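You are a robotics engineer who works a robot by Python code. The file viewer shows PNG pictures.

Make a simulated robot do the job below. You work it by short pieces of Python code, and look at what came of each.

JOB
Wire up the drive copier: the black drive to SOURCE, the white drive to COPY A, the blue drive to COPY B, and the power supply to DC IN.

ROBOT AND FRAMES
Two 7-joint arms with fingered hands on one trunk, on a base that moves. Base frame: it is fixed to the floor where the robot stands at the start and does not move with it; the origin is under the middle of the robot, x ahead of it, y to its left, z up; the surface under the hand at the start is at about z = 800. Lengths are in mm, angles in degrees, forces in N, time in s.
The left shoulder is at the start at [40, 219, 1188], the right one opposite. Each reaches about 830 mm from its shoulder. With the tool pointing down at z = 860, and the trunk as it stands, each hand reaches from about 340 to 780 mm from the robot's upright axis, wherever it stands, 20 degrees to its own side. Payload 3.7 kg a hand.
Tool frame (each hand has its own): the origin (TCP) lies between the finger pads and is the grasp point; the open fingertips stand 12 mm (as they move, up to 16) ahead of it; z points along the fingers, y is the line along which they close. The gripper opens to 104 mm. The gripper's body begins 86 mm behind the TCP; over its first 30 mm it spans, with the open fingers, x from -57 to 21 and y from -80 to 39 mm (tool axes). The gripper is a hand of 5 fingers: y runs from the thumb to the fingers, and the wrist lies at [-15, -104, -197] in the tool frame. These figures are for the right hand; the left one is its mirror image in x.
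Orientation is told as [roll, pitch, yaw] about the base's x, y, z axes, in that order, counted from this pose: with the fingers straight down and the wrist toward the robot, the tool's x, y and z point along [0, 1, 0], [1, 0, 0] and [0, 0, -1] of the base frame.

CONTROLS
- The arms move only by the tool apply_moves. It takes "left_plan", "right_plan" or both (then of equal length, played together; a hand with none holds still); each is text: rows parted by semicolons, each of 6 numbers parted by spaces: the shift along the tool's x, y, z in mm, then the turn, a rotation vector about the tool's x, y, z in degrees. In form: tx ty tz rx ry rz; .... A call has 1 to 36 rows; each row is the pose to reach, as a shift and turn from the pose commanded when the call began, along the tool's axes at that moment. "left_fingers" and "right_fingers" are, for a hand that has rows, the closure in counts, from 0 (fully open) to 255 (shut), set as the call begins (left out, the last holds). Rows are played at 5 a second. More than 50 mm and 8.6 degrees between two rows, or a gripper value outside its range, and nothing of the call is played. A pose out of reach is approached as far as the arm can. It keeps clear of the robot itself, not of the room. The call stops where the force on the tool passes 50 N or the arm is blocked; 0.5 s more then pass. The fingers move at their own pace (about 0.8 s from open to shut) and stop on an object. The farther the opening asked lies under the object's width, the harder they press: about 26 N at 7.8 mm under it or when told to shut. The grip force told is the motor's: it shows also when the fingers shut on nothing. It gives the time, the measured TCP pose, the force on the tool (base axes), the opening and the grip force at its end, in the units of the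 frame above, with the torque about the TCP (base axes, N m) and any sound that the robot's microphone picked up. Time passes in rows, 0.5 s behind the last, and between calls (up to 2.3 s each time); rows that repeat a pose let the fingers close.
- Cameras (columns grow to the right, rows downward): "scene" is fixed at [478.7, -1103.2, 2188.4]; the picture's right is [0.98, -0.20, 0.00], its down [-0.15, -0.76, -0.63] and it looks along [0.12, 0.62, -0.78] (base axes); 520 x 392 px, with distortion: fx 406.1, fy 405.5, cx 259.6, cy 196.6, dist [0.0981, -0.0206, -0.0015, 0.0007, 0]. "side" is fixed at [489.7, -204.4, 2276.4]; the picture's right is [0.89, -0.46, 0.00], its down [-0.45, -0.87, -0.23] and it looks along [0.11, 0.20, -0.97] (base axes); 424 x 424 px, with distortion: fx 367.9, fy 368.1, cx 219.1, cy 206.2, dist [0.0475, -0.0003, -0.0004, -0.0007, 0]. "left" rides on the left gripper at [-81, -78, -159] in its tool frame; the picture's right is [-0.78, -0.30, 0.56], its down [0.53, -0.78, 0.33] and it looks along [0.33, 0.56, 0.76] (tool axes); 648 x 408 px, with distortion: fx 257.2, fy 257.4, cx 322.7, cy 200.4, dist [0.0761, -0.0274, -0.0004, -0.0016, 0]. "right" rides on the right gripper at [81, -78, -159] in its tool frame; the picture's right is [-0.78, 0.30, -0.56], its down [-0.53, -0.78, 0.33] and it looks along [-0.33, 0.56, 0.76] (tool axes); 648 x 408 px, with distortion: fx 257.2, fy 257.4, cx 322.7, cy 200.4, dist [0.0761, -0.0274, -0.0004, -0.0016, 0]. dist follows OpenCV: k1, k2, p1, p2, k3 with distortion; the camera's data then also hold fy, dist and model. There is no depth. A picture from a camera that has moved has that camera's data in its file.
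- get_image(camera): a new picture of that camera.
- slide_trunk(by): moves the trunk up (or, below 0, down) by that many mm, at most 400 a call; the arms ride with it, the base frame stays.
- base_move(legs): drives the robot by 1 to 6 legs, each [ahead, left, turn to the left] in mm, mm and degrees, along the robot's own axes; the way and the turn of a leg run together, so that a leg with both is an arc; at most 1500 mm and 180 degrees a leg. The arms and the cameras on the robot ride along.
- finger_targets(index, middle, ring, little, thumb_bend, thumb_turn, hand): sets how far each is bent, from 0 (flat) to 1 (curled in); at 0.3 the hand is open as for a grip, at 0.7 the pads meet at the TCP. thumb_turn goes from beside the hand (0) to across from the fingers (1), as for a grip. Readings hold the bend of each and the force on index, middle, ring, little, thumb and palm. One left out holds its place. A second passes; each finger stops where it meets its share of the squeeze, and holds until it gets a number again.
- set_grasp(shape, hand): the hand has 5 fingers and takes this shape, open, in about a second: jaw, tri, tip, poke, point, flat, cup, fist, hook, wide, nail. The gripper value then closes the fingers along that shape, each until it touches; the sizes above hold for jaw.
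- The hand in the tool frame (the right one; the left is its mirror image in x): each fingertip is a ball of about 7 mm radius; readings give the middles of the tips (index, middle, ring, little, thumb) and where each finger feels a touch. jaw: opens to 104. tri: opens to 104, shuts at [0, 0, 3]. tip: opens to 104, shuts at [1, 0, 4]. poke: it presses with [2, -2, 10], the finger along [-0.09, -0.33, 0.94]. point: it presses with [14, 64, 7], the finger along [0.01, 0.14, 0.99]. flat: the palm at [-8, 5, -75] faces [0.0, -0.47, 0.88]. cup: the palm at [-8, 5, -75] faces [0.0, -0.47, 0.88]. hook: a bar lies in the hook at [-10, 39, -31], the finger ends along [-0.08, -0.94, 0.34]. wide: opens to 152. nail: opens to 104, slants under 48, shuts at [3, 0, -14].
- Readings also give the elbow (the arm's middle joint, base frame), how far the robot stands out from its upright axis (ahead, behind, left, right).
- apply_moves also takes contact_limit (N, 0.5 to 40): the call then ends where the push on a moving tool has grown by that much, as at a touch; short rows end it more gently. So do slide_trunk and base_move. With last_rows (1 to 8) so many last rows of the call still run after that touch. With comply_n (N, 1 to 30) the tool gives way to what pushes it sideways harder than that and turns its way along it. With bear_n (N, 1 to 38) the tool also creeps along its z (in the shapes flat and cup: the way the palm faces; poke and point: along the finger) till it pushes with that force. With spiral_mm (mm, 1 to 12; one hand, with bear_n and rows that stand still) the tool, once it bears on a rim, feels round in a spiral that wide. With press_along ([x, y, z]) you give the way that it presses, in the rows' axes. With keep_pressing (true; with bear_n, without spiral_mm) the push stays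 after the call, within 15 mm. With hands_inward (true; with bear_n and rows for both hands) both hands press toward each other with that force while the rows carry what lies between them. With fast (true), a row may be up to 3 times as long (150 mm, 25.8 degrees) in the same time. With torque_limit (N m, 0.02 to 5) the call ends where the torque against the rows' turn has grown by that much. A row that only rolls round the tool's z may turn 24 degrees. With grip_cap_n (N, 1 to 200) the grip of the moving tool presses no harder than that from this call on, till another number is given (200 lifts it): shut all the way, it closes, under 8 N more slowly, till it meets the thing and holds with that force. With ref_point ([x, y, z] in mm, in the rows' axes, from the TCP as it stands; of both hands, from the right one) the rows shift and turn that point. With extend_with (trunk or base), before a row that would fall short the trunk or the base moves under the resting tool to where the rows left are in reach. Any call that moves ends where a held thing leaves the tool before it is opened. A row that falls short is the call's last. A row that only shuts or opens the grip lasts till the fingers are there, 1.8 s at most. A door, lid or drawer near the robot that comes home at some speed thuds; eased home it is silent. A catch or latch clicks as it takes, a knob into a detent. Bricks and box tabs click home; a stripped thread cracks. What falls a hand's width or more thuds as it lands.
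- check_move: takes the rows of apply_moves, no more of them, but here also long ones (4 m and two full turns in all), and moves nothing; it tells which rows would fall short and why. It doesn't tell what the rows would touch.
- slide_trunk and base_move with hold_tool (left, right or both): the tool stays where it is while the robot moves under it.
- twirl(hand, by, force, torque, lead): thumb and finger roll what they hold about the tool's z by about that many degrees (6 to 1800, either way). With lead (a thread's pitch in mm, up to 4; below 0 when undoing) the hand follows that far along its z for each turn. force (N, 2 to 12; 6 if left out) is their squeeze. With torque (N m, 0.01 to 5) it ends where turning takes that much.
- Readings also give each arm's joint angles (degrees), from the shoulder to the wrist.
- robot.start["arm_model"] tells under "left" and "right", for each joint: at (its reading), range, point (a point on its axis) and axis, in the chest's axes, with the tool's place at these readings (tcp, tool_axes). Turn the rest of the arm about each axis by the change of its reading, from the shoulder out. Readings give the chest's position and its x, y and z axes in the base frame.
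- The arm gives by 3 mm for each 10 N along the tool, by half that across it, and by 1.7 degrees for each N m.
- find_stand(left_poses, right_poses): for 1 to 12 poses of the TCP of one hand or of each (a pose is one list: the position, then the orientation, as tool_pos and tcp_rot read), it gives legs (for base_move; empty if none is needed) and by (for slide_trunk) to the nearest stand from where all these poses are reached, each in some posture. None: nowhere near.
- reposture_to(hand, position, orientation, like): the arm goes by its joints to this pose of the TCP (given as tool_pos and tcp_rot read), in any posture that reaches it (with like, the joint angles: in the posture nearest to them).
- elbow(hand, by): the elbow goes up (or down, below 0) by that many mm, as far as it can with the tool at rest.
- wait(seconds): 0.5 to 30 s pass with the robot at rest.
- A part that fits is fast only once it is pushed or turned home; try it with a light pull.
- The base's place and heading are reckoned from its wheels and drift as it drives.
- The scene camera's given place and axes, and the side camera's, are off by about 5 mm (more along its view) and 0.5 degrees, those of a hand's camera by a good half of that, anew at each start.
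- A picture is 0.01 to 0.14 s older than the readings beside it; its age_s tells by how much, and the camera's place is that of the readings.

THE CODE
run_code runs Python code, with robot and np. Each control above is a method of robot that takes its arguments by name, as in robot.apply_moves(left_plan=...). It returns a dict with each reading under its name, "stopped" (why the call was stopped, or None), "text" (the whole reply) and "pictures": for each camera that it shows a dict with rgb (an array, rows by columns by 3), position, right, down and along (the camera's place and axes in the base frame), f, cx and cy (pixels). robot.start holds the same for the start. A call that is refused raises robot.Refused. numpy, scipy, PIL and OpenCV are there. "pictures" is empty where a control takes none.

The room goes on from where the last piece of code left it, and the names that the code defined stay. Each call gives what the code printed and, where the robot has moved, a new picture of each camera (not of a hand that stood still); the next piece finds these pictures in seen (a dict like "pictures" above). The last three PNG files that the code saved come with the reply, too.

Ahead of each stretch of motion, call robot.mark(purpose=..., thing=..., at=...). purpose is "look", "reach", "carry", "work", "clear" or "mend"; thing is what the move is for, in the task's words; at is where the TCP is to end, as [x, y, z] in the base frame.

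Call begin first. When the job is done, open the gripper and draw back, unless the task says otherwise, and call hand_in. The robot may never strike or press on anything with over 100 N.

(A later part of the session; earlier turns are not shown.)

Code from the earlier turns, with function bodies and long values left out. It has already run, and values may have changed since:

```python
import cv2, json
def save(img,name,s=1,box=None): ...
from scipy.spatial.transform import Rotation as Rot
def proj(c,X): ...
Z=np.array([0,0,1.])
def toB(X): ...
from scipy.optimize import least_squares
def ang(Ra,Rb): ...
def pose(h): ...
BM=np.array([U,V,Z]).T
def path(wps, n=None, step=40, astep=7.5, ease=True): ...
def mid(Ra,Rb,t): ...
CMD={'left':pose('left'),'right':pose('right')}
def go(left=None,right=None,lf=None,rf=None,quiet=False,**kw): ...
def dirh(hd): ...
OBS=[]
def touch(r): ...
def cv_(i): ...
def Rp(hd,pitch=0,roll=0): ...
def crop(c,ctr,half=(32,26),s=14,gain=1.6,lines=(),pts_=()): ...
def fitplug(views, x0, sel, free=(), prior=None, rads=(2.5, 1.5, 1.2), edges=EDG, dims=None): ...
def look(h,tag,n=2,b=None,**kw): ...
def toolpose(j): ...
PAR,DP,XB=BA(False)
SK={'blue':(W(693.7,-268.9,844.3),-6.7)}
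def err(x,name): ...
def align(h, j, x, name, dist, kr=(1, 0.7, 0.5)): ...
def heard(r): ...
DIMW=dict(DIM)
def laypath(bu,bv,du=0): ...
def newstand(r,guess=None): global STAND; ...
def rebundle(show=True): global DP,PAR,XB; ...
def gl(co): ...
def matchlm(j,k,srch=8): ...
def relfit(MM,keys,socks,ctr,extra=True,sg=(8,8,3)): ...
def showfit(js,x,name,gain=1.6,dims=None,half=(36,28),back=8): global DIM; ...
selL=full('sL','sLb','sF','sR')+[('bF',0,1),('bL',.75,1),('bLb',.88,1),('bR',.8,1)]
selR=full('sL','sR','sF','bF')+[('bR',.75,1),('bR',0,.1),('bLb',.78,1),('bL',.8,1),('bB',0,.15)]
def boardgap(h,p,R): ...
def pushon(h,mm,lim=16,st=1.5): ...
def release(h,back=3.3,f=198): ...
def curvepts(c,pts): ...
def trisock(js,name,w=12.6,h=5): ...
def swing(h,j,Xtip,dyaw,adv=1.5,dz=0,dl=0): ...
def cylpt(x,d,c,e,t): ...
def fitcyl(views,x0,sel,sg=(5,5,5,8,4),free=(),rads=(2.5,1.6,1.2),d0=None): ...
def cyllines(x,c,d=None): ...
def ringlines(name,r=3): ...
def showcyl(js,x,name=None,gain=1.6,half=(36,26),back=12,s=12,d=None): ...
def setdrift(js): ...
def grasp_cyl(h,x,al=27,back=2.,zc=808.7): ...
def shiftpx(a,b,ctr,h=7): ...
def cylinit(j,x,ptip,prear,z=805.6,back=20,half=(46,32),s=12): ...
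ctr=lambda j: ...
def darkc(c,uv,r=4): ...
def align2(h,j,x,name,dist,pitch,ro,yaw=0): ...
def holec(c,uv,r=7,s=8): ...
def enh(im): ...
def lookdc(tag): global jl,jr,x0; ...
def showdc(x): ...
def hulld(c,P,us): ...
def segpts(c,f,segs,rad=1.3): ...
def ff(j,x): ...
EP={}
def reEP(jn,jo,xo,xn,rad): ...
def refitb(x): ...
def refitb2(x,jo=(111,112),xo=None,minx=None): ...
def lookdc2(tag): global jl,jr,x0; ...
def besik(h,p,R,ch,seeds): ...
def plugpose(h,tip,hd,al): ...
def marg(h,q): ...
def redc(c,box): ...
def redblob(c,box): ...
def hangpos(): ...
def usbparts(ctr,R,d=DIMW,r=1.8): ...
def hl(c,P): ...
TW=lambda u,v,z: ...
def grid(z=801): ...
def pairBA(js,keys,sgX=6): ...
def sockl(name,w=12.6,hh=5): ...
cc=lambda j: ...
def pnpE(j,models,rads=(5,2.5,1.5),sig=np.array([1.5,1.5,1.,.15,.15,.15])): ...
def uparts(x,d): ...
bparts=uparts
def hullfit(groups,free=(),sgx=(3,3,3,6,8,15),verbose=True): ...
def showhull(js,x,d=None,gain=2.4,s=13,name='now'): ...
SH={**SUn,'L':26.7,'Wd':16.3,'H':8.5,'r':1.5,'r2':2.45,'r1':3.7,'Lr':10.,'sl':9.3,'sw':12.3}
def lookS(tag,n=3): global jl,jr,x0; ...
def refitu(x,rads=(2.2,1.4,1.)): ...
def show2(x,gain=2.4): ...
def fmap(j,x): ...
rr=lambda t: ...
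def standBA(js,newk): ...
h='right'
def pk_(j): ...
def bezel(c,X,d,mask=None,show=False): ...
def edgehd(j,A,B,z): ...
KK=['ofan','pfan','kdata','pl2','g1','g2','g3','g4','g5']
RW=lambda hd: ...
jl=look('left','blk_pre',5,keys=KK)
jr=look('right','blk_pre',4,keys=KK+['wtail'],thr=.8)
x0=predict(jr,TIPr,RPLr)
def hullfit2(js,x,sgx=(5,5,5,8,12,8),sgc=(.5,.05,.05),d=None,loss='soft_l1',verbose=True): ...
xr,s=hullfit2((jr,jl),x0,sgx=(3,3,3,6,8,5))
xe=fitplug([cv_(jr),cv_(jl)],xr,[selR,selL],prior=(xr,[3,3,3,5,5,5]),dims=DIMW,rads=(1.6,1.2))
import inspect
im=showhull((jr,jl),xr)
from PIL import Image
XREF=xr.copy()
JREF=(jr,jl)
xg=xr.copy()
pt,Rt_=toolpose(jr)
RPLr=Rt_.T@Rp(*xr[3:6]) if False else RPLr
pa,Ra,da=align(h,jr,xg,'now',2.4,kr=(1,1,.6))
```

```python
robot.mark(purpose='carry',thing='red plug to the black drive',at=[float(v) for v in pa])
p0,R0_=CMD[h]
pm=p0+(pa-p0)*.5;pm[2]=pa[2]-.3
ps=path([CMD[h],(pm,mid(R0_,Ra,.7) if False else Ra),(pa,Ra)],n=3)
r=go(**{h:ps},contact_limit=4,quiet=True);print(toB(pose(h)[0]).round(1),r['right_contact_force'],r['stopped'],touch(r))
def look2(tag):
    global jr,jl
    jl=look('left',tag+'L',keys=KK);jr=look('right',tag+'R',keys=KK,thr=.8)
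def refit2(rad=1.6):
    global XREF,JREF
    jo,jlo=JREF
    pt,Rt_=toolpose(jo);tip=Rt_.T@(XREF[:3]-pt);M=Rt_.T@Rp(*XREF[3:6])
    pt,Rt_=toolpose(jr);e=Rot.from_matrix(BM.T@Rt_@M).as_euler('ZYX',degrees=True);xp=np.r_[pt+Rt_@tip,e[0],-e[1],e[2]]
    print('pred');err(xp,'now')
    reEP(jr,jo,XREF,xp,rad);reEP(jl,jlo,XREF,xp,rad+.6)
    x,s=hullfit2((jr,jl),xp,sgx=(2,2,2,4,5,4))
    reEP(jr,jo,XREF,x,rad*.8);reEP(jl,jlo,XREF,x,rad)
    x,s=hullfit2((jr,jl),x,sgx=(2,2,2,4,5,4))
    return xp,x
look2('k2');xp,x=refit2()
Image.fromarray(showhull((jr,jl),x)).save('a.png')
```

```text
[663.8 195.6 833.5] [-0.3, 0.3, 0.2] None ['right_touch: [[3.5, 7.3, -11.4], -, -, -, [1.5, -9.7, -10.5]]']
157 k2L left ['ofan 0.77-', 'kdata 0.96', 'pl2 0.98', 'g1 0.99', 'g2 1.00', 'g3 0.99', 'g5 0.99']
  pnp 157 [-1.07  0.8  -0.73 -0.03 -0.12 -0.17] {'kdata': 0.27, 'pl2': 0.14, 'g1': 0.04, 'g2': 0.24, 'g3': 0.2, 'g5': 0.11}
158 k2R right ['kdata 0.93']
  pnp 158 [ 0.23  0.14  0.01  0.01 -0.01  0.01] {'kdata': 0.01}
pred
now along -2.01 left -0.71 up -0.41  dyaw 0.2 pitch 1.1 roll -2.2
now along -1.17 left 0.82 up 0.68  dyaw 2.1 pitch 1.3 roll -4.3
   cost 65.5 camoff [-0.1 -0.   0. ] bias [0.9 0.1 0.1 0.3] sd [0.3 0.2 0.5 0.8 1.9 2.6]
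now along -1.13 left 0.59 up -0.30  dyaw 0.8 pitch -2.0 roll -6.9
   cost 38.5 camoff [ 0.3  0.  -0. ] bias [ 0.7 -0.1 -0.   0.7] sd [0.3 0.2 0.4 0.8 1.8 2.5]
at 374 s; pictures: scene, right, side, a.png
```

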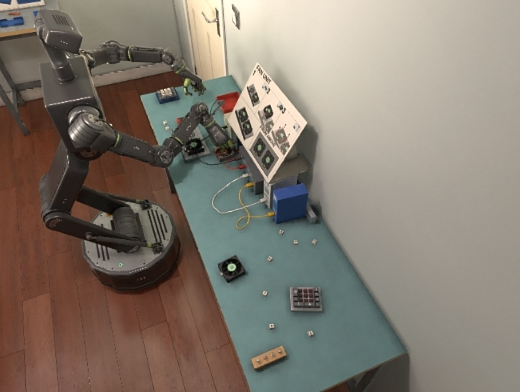

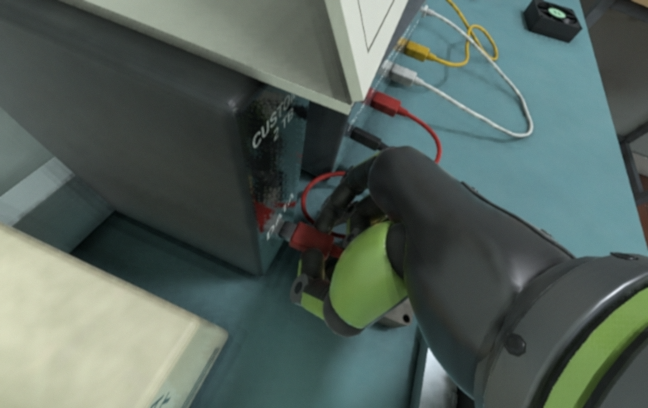

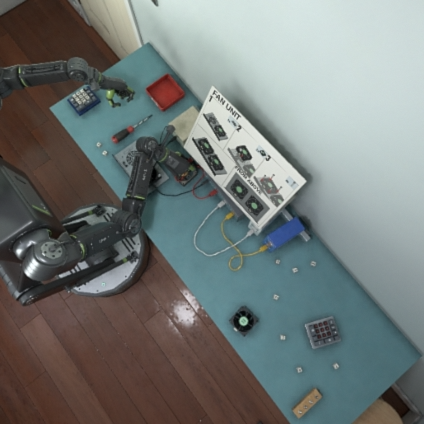

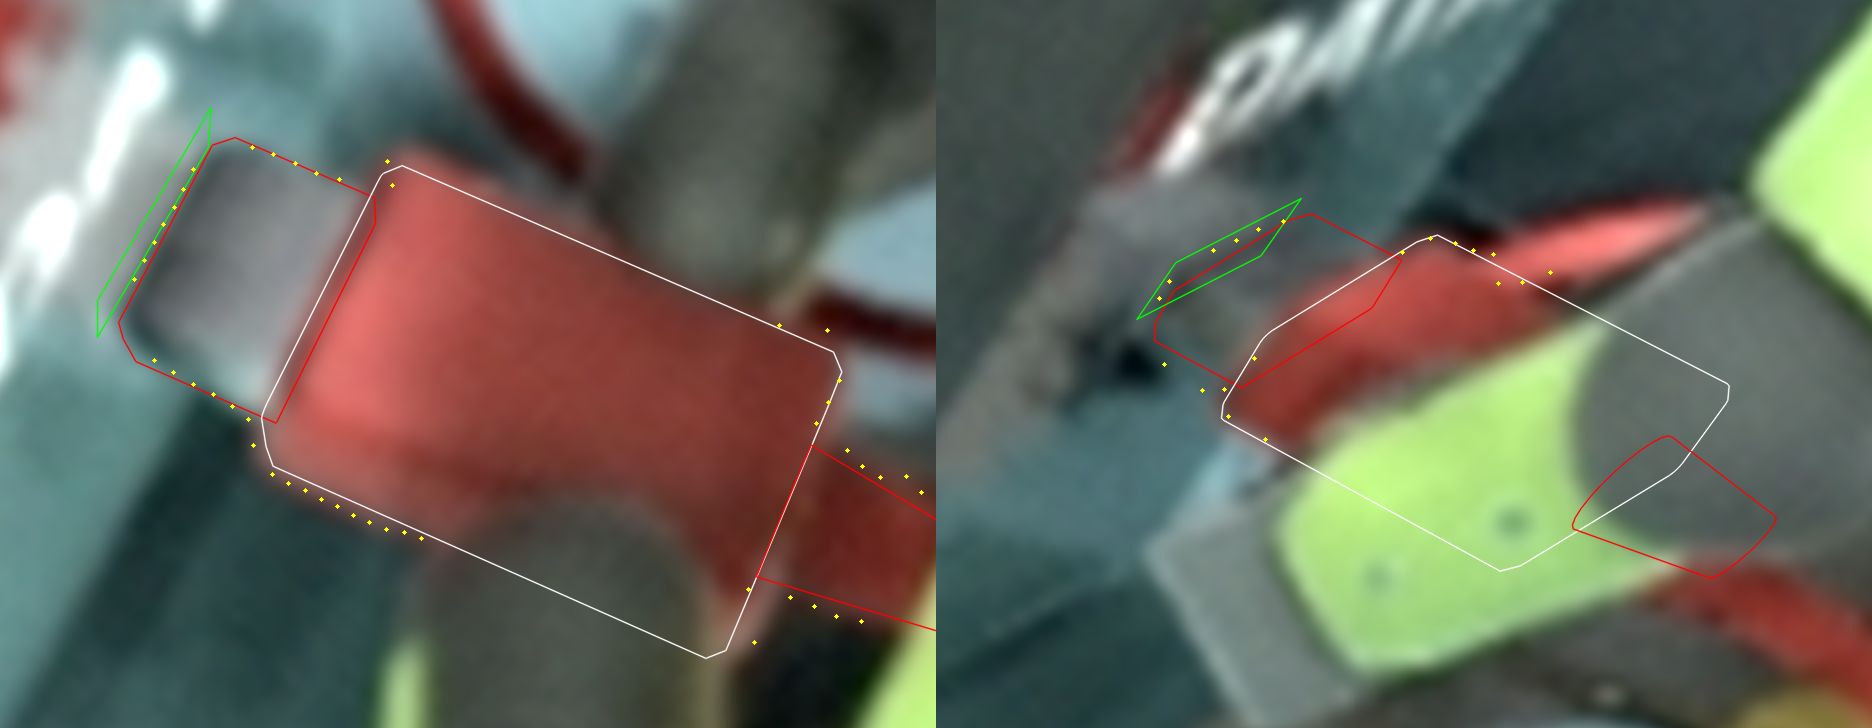

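```python
ims=[]
X=SK['now'][0]
for j in (JREF[0],jr):
    c=cv_(j);im,f=crop(c,proj(c,X-dirh(.3)*6),s=16,half=(28,24),gain=3.0,lines=sockl('now'));ims.append(im)
Image.fromarray(np.hstack(ims)).save('a.png')
ims=[]
for j in (JREF[1],jl):
    c=cv_(j);im,f=crop(c,proj(c,X-dirh(.3)*6),s=20,half=(22,18),gain=3.4,lines=sockl('now'));ims.append(im)
Image.fromarray(np.hstack(ims)).save('b.png')
```

```text
at 374 s; pictures: a.png, b.png
```

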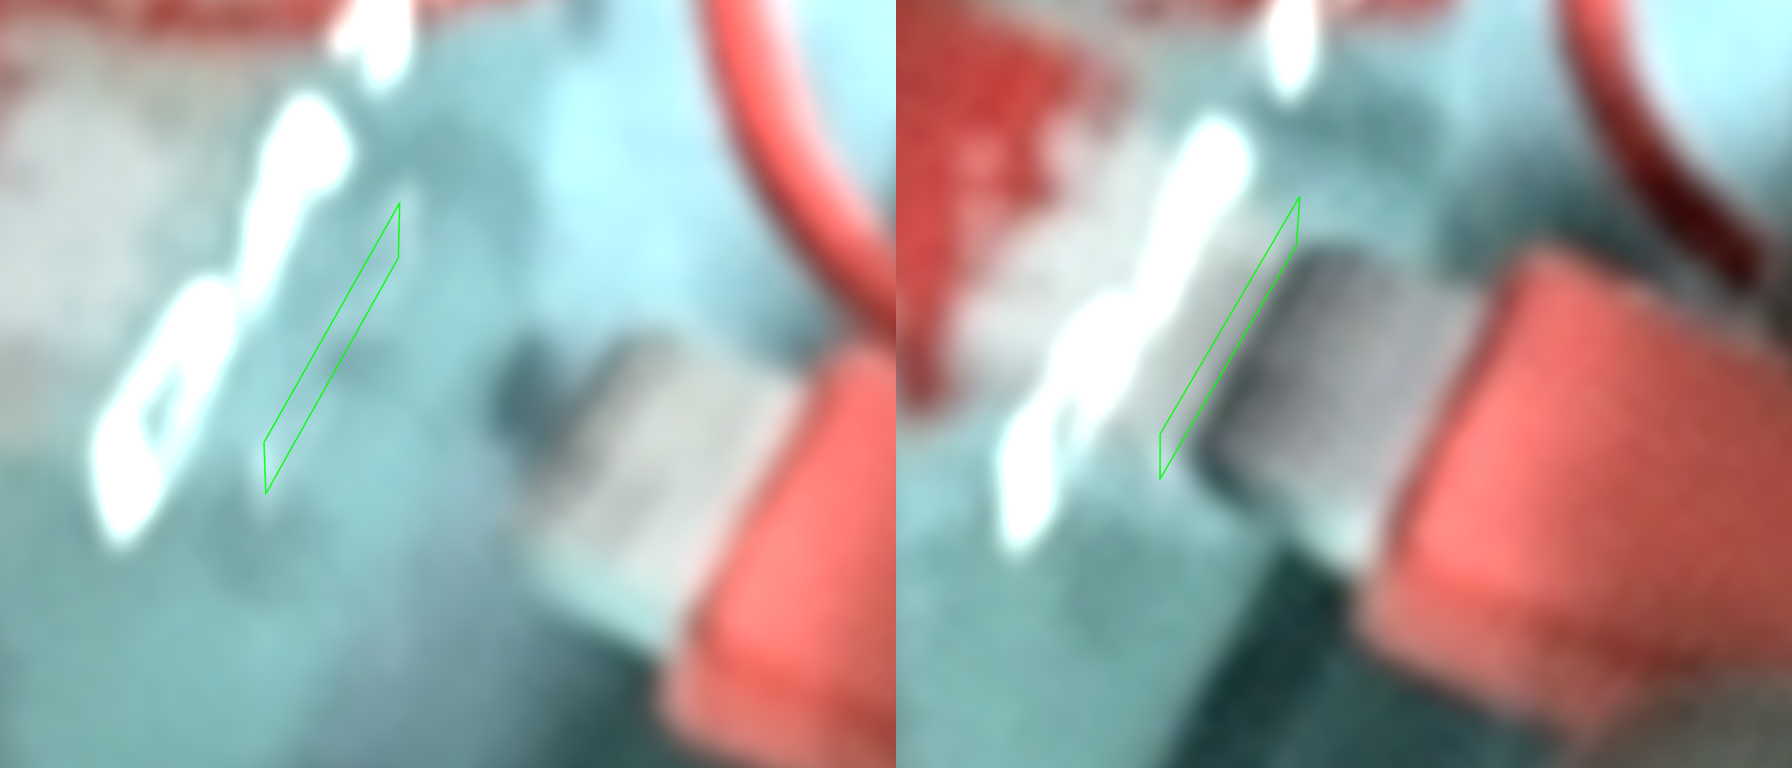

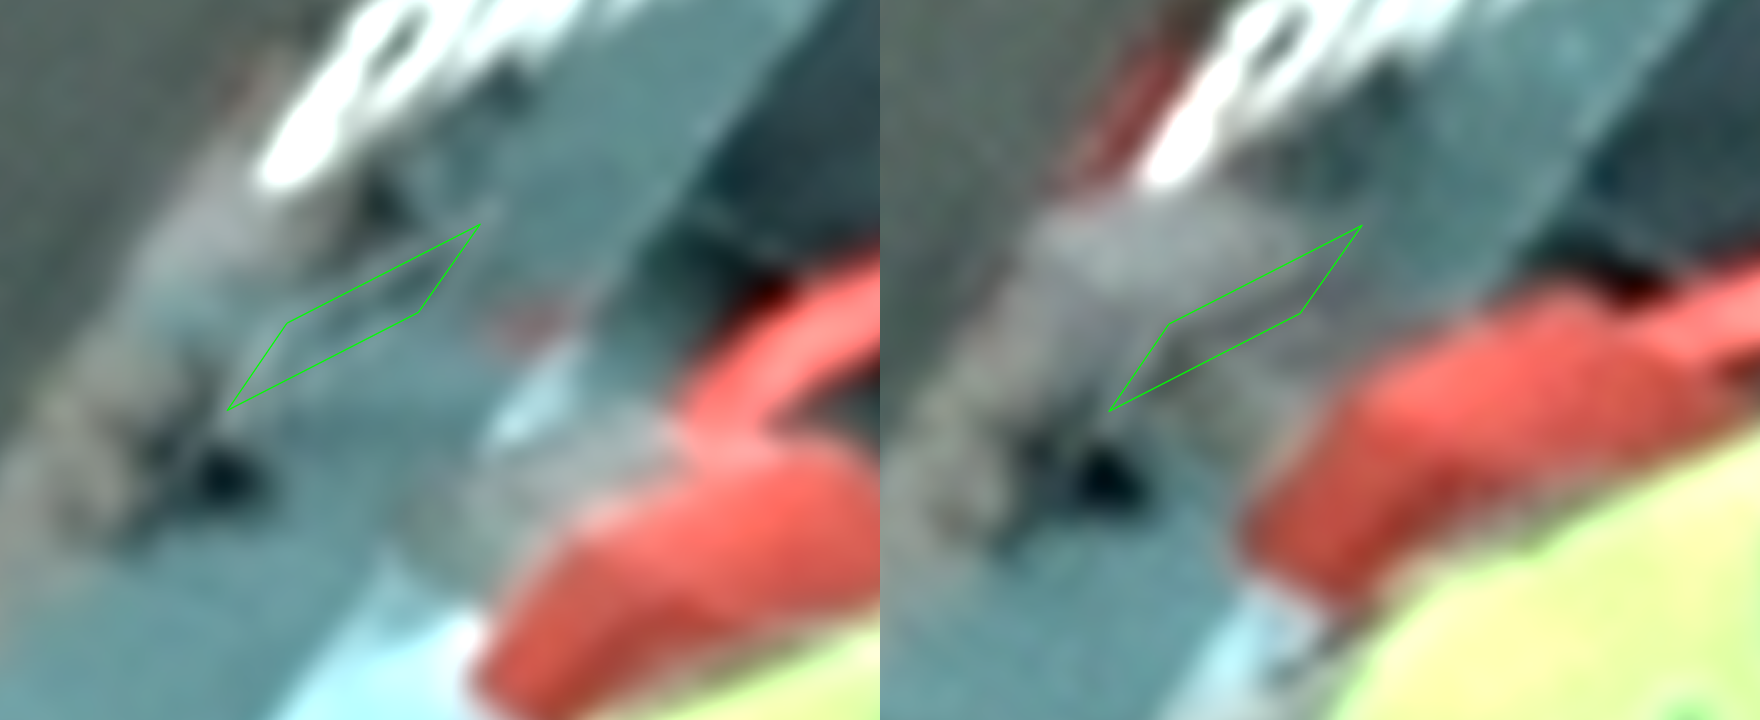

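```python
a,b=cv_(JREF[0]),cv_(jr)
P=lambda x,s,l=0,u=0:x[:3]+Rp(*x[3:6])@np.array([s,l,u])
for s in (-12,-16,-40,-44):
    for l in (-6,6):
        u=proj(a,P(XREF,s,l,3));print(s,l,u.round(1),shiftpx(a,b,u,h=5))
u=proj(a,P(XREF,-20));
box=(int(u[0]-45),int(u[1]-35),int(u[0]+45),int(u[1]+35))
A=a['rgb'][box[1]:box[3],box[0]:box[2]].astype(float);B=b['rgb'][box[1]:box[3],box[0]:box[2]].astype(float)
ra=np.clip((A[...,0]-A[...,1])*4,0,255);rb=np.clip((B[...,0]-B[...,1])*4,0,255)
save(np.dstack([ra,rb,rb]).astype(np.uint8),'a.png',12)
print(proj(b,P(x,0,1))-proj(b,P(x,0,0)),proj(b,P(x,0,0,1))-proj(b,P(x,0,0)),proj(b,P(x,1))-proj(b,P(x,0,0)))
c=cv_(jl);print(proj(c,P(x,0,1))-proj(c,P(x,0,0)),proj(c,P(x,0,0,1))-proj(c,P(x,0,0)),proj(c,P(x,1))-proj(c,P(x,0,0)))
```

```text
-12 -6 [303.  225.7] (np.float64(-1.0), np.float64(0.2), 0.9)
-12 6 [295.3 240.4] (np.float64(-0.8), np.float64(1.0), 0.78)
-16 -6 [308.1 228.1] (np.float64(2.8), np.float64(0.8), 0.95)
-16 6 [300.6 243. ] (np.float64(0.2), np.float64(1.0), 0.98)
-40 -6 [339.3 242.8] (np.float64(3.2), np.float64(6.0), 0.72)
-40 6 [332.8 258.3] (np.float64(0.0), np.float64(-0.2), 0.9)
-44 -6 [344.5 245.3] (np.float64(0.0), np.float64(0.4), 0.93)
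-44 6 [338.2 260.9] (np.float64(0.2), np.float64(-1.0), 1.0)
[-0.7  1.2] [-0.1 -0.5] [-1.3 -0.6]
[-0.8  0.5] [ 0.5 -0.8] [-0.8 -0.4]
at 374 s; pictures: a.png
```

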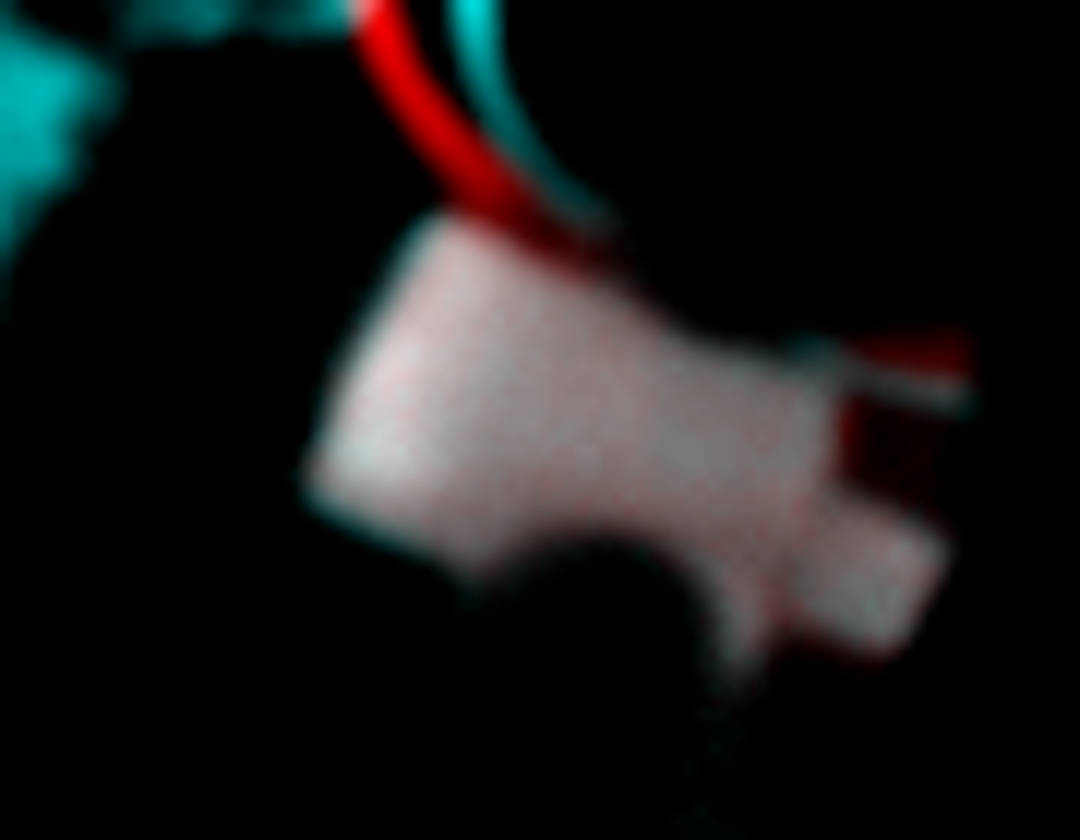

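```python
XREF=x.copy();JREF=(jr,jl)
p,R=CMD[h];lf_=np.cross(Z,da);p1=p-lf_*.3+Z*.35
robot.mark(purpose='work',thing='red plug into the black drive',at=[float(v) for v in p1+da*14])
r=go(**{h:[(p1+da*s,R) for s in (0.3,1.3,2.3,3.3,4.5,6,7.5)]},contact_limit=7,quiet=True)
F=np.array(r['right_contact_force']);print(toB(pose(h)[0]).round(1),'F along %.1f left %.1f up %.1f'%(F@da,F@lf_,F[2]),r['right_torque'],heard(r),r['stopped'],touch(r))
look2('k3');xp,x=refit2(rad=2.6)
Image.fromarray(showhull((jr,jl),x)).save('a.png')
```

```text
[668.1 194.4 833.3] F along -2.5 left -0.1 up 0.2 [0.03, -0.02, 0.0] [] stopped in row 7 (right hand): the force on the tool changed by as much as was asked; the commanded pose now lies on the row's line, as far along as the tool got ['right_touch: [[1.0, 6.4, -8.7], -, -, -, [0.7, -10.0, -9.5]]']
159 k3L left ['ofan 0.70-', 'kdata 0.98', 'pl2 0.97', 'g1 0.99', 'g2 1.00', 'g3 0.99', 'g5 0.99']
  pnp 159 [-0.8   0.72 -0.88 -0.02 -0.12 -0.16] {'kdata': 0.24, 'pl2': 0.13, 'g1': 0.02, 'g2': 0.2, 'g3': 0.16, 'g5': 0.13}
160 k3R right ['kdata 0.95']
  pnp 160 [-0.17  0.21 -0.13  0.01  0.01 -0.  ] {'kdata': 0.01}
pred
now along 3.13 left 0.42 up -0.67  dyaw 0.7 pitch -1.9 roll -6.9
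now along 3.21 left 0.64 up 0.84  dyaw 2.4 pitch 3.3 roll -6.5
   cost 107.4 camoff [-0.6 -0.   0. ] bias [ 1.  -0.2 -0.2  1.3] sd [0.4 0.2 0.5 0.9 2.3 2.8]
now along 2.39 left 0.43 up 0.58  dyaw 2.3 pitch 3.4 roll -9.4
   cost 90.5 camoff [ 0.3  0.  -0. ] bias [ 1.1 -0.1 -0.2  1.2] sd [0.3 0.2 0.4 0.8 2.  2.9]
at 376 s; pictures: scene, right, side, a.png
```

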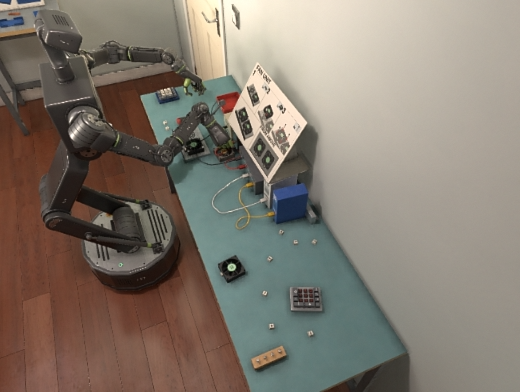

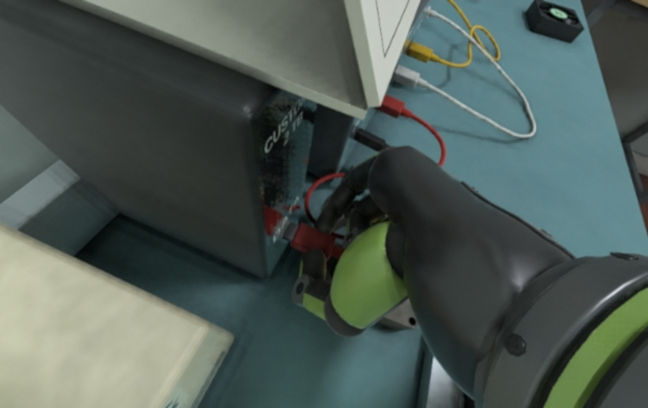

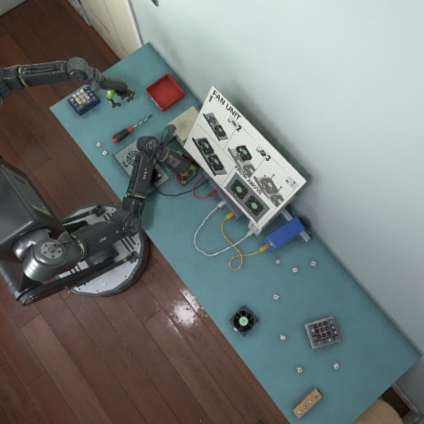

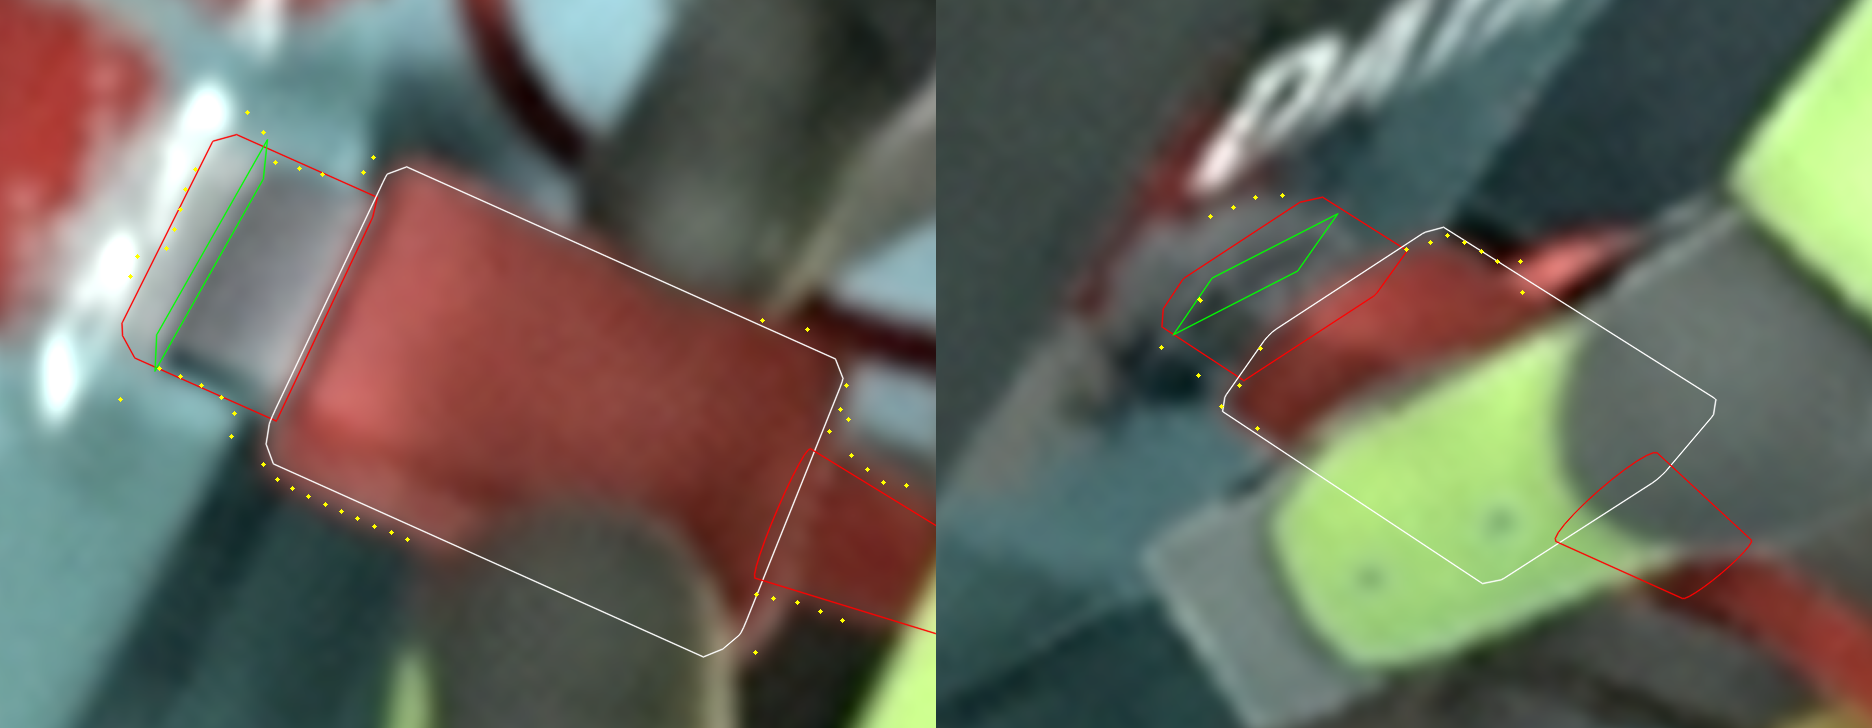

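```python
a,b=cv_(JREF[0]),cv_(jr)
def redcmp(a,b,u,half=(45,35),s=10):
    box=(int(u[0]-half[0]),int(u[1]-half[1]),int(u[0]+half[0]),int(u[1]+half[1]))
    pad=lambda im:np.pad(im,((60,60),(60,60),(0,0)))[box[1]+60:box[3]+60,box[0]+60:box[2]+60].astype(float)
    A=pad(a['rgb']);B=pad(b['rgb'])
    ra=np.clip((A[...,0]-A[...,1])*4,0,255);rb=np.clip((B[...,0]-B[...,1])*4,0,255)
    return cv2.resize(np.dstack([ra,rb,rb]).astype(np.uint8),None,fx=s,fy=s,interpolation=cv2.INTER_CUBIC)
i1=redcmp(a,b,proj(a,P(XREF,-20)));a2,b2=cv_(JREF[1]),cv_(jl);i2=redcmp(a2,b2,proj(a2,P(XREF,-26)))
Image.fromarray(np.hstack([i1,i2])).save('a.png')
ims=[]
for j in (JREF[1],jl):
    c=cv_(j);im,f=crop(c,proj(c,X-dirh(.3)*24),s=13,half=(36,28),gain=2.8,lines=sockl('now'));ims.append(im)
Image.fromarray(np.hstack(ims)).save('b.png')
xi=np.r_[X+dirh(.3)*1.6,.3,0,0];Image.fromarray(showhull((jr,jl),xi)).save('c.png')
```

```text
at 376 s; pictures: a.png, b.png, c.png
```

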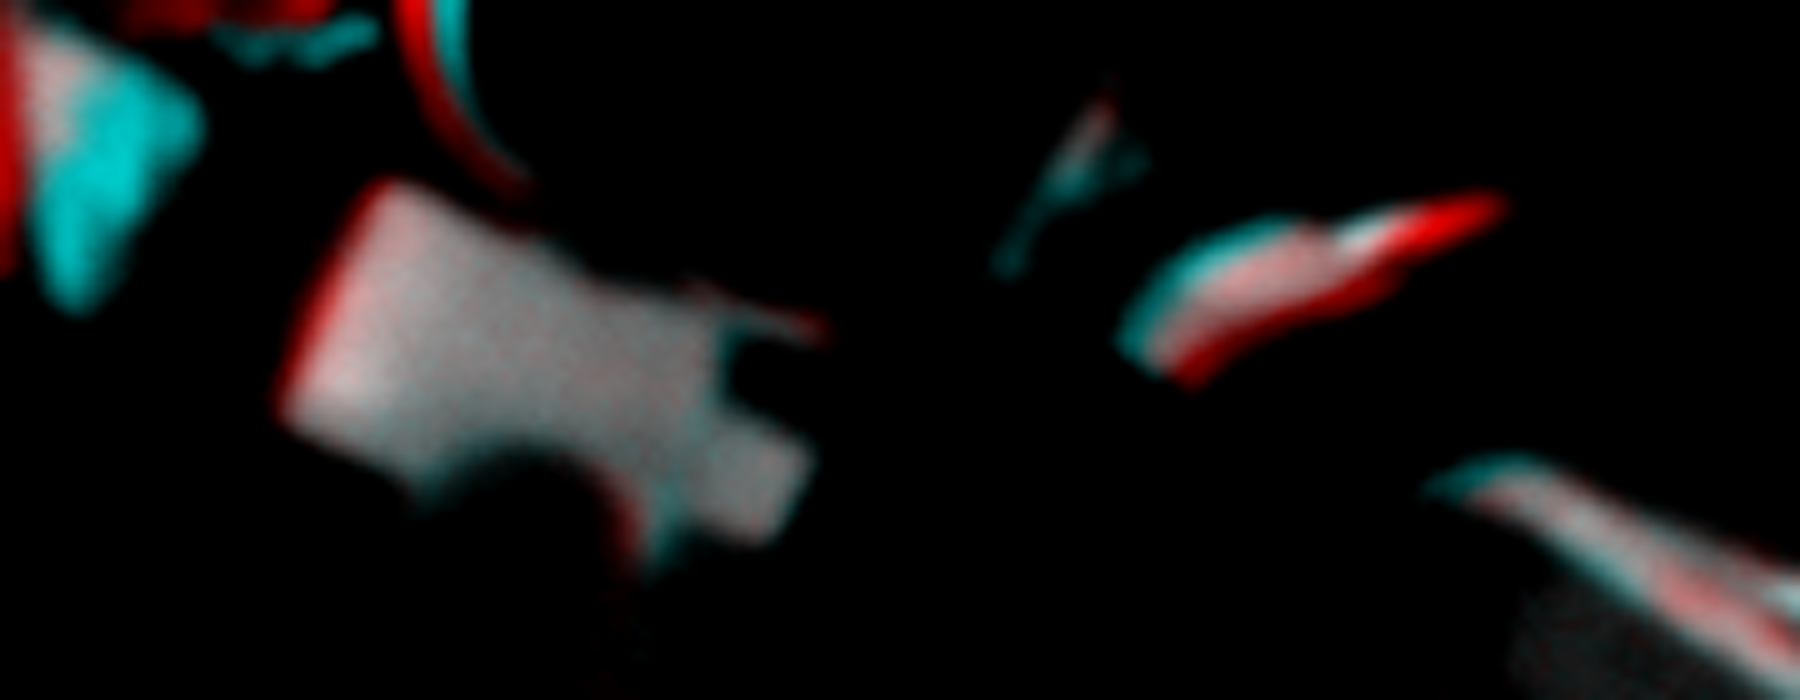

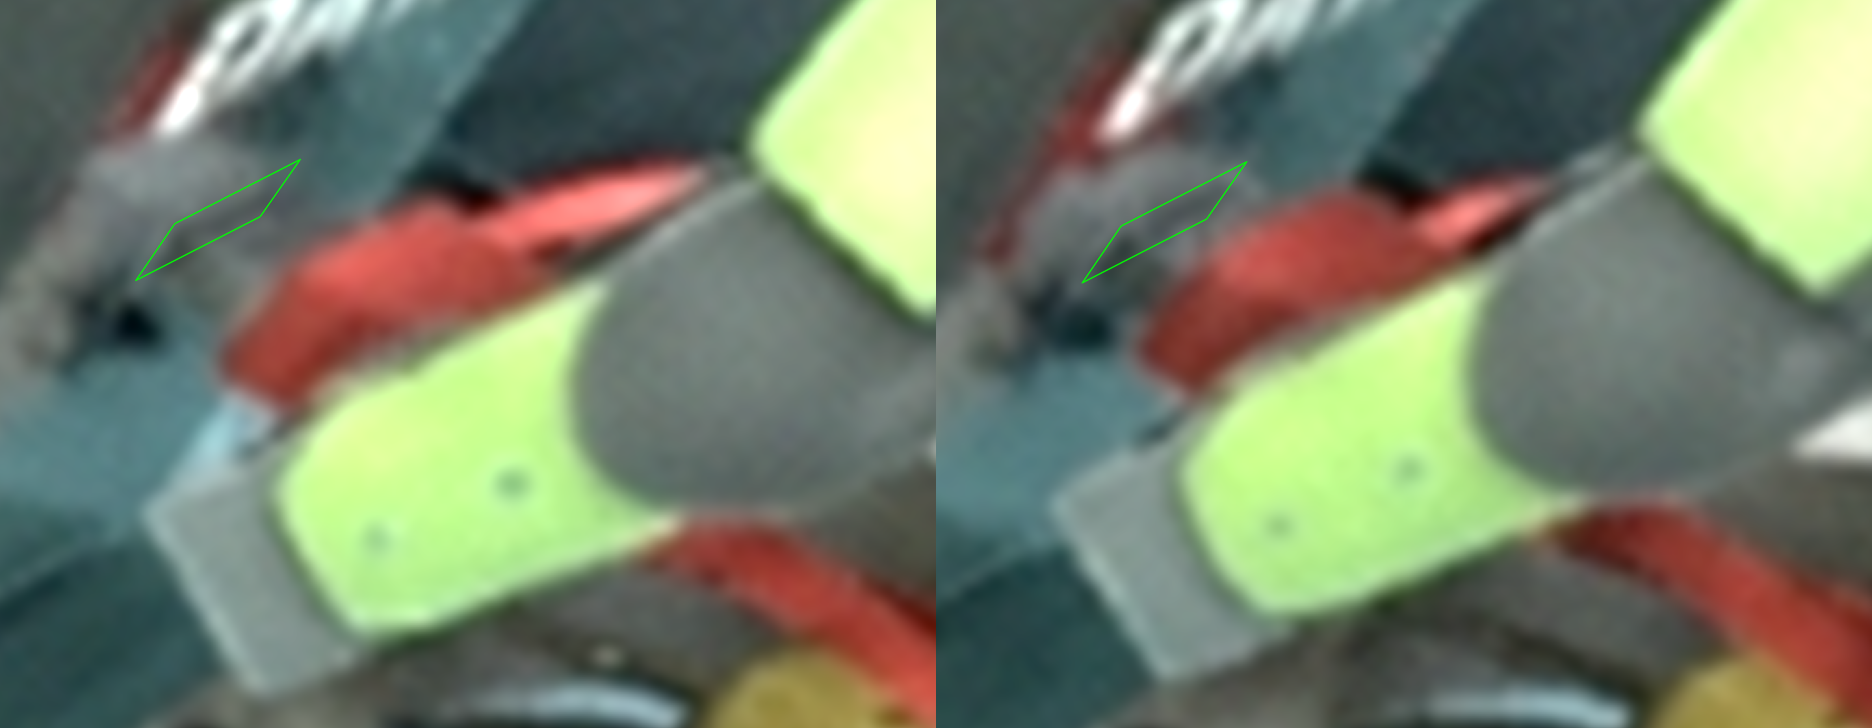

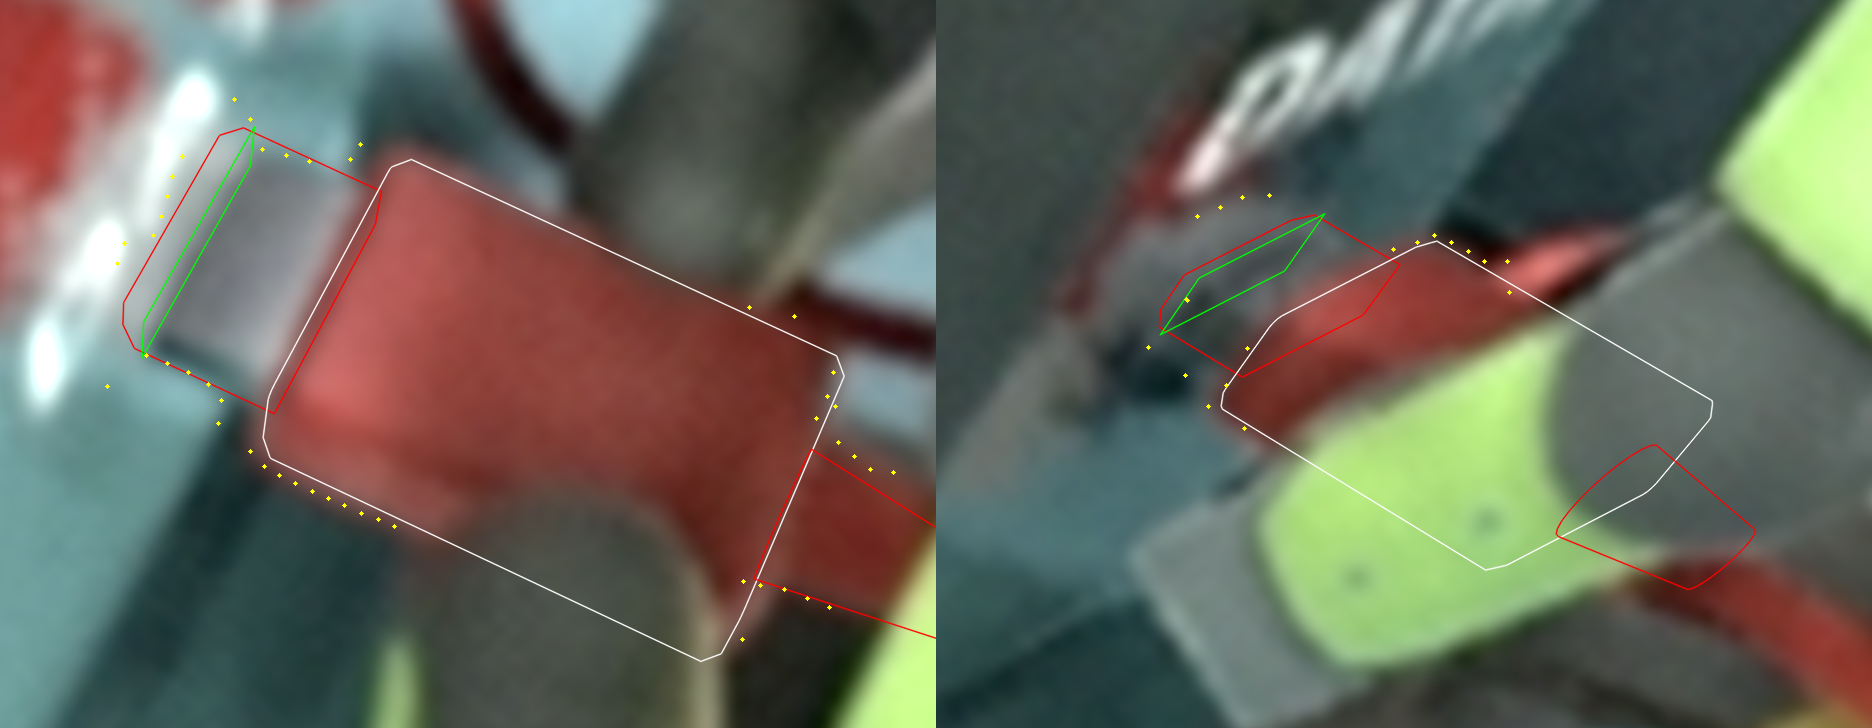

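```python
r=pushon(h,9,lim=12)
look2('k4');xi=np.r_[X+dirh(.3)*6,.3,0,0];Image.fromarray(showhull((jr,jl),xi)).save('c.png')
```

```text
[673.3 193.9 833.3] F along -13.5 left -2.7 up -0.4 [0.0, -0.15, -0.05] [26.4, 0.0, 0.1, 0.0, 25.7, 0.1] [] None ['right_touch: [[-0.2, 6.5, -8.4], -, -, -, [-1.4, -10.1, -11.1]]']
161 k4L left ['ofan 0.78-', 'kdata 0.96', 'pl2 0.94', 'g1 0.99', 'g2 1.00', 'g3 0.98', 'g5 0.99']
  pnp 161 [-0.72  0.5  -0.26  0.   -0.11 -0.07] {'kdata': 1.96, 'pl2': 0.08, 'g1': 0.02, 'g2': 0.22, 'g3': 0.25, 'g5': 0.05}
162 k4R right []
at 378 s; pictures: scene, right, side, c.png
```

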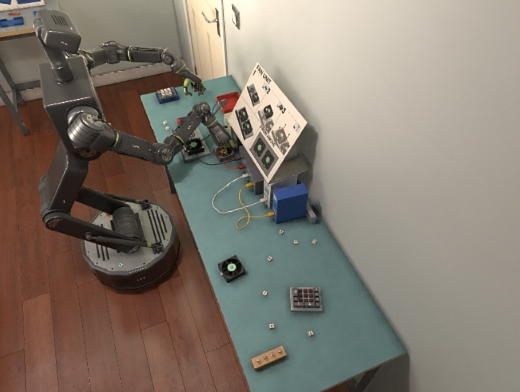

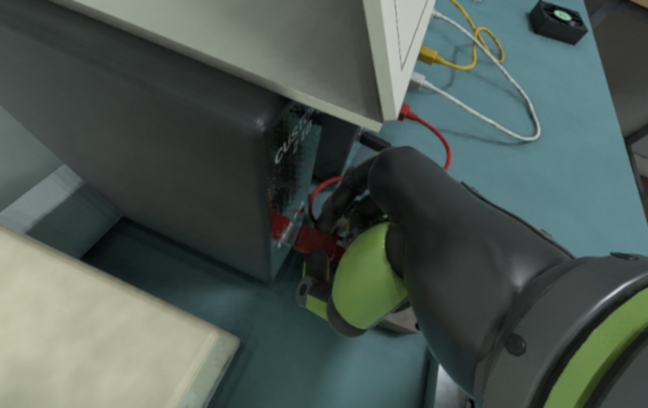

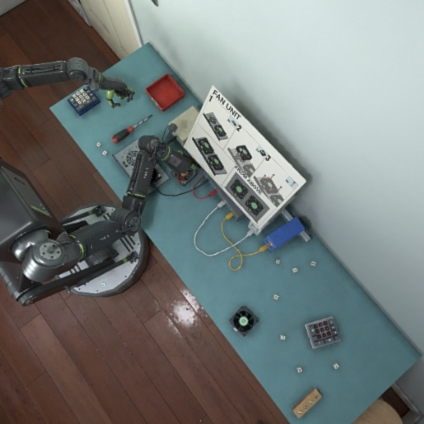

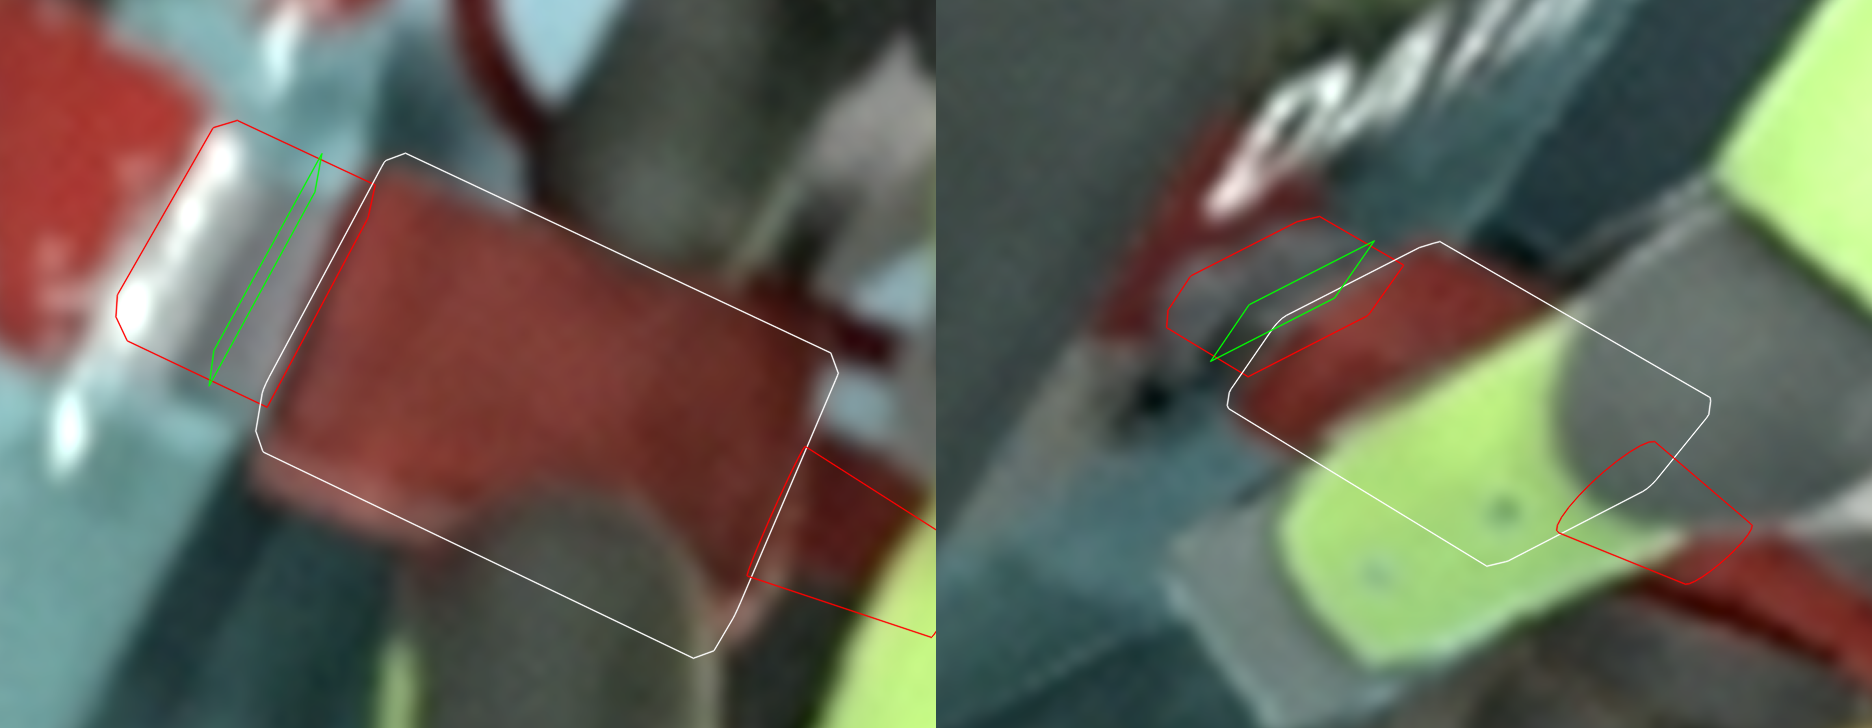

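```python
o=[o for o in OBS if o[0]==jl and o[1]=='kdata'][0];c=cv_(jl);print(o[2]-proj(c,XB['kdata']))
o2=[o for o in OBS if o[0]==159 and o[1]=='kdata'][0];print(o2[2]-proj(cv_(159),XB['kdata']))
J=np.array([proj(c,XB['kdata']+d_)-proj(c,XB['kdata']) for d_ in (dirh(.3),np.cross(Z,dirh(.3)))]).T
dd=np.linalg.solve(J,(o[2]-proj(c,XB['kdata']))-(o2[2]-proj(cv_(159),XB['kdata'])));print('drive shift',dd)
SKK0=SK['now'];SK['now']=(X+dirh(.3)*dd[0]+np.cross(Z,dirh(.3))*dd[1],.3)
print({k:len(v) for k,v in EP[158].items()},{k:len(v) for k,v in EP[157].items()})
EPs={j:dict(EP[j]) for j in (157,158)}
x0=np.r_[SK['now'][0]+dirh(.3)*3.3,4.5,-1,-2]
for j,jo in ((jr,158),(jl,157)):
    reEP(j,jo,XREF,x0,2.0);EP[j].pop('s') if False else None
print(EP[jr].keys())
Image.fromarray(showhull((jr,jl),x0)).save('c.png')
```

```text
[-2.   0.1]
[-0.2  0.1]
drive shift [1.  1.2]
{'b': 21, 's': 17, 'r': 9} {'b': 12, 's': 8}
dict_keys(['b', 's', 'r'])
at 378 s; pictures: c.png
```

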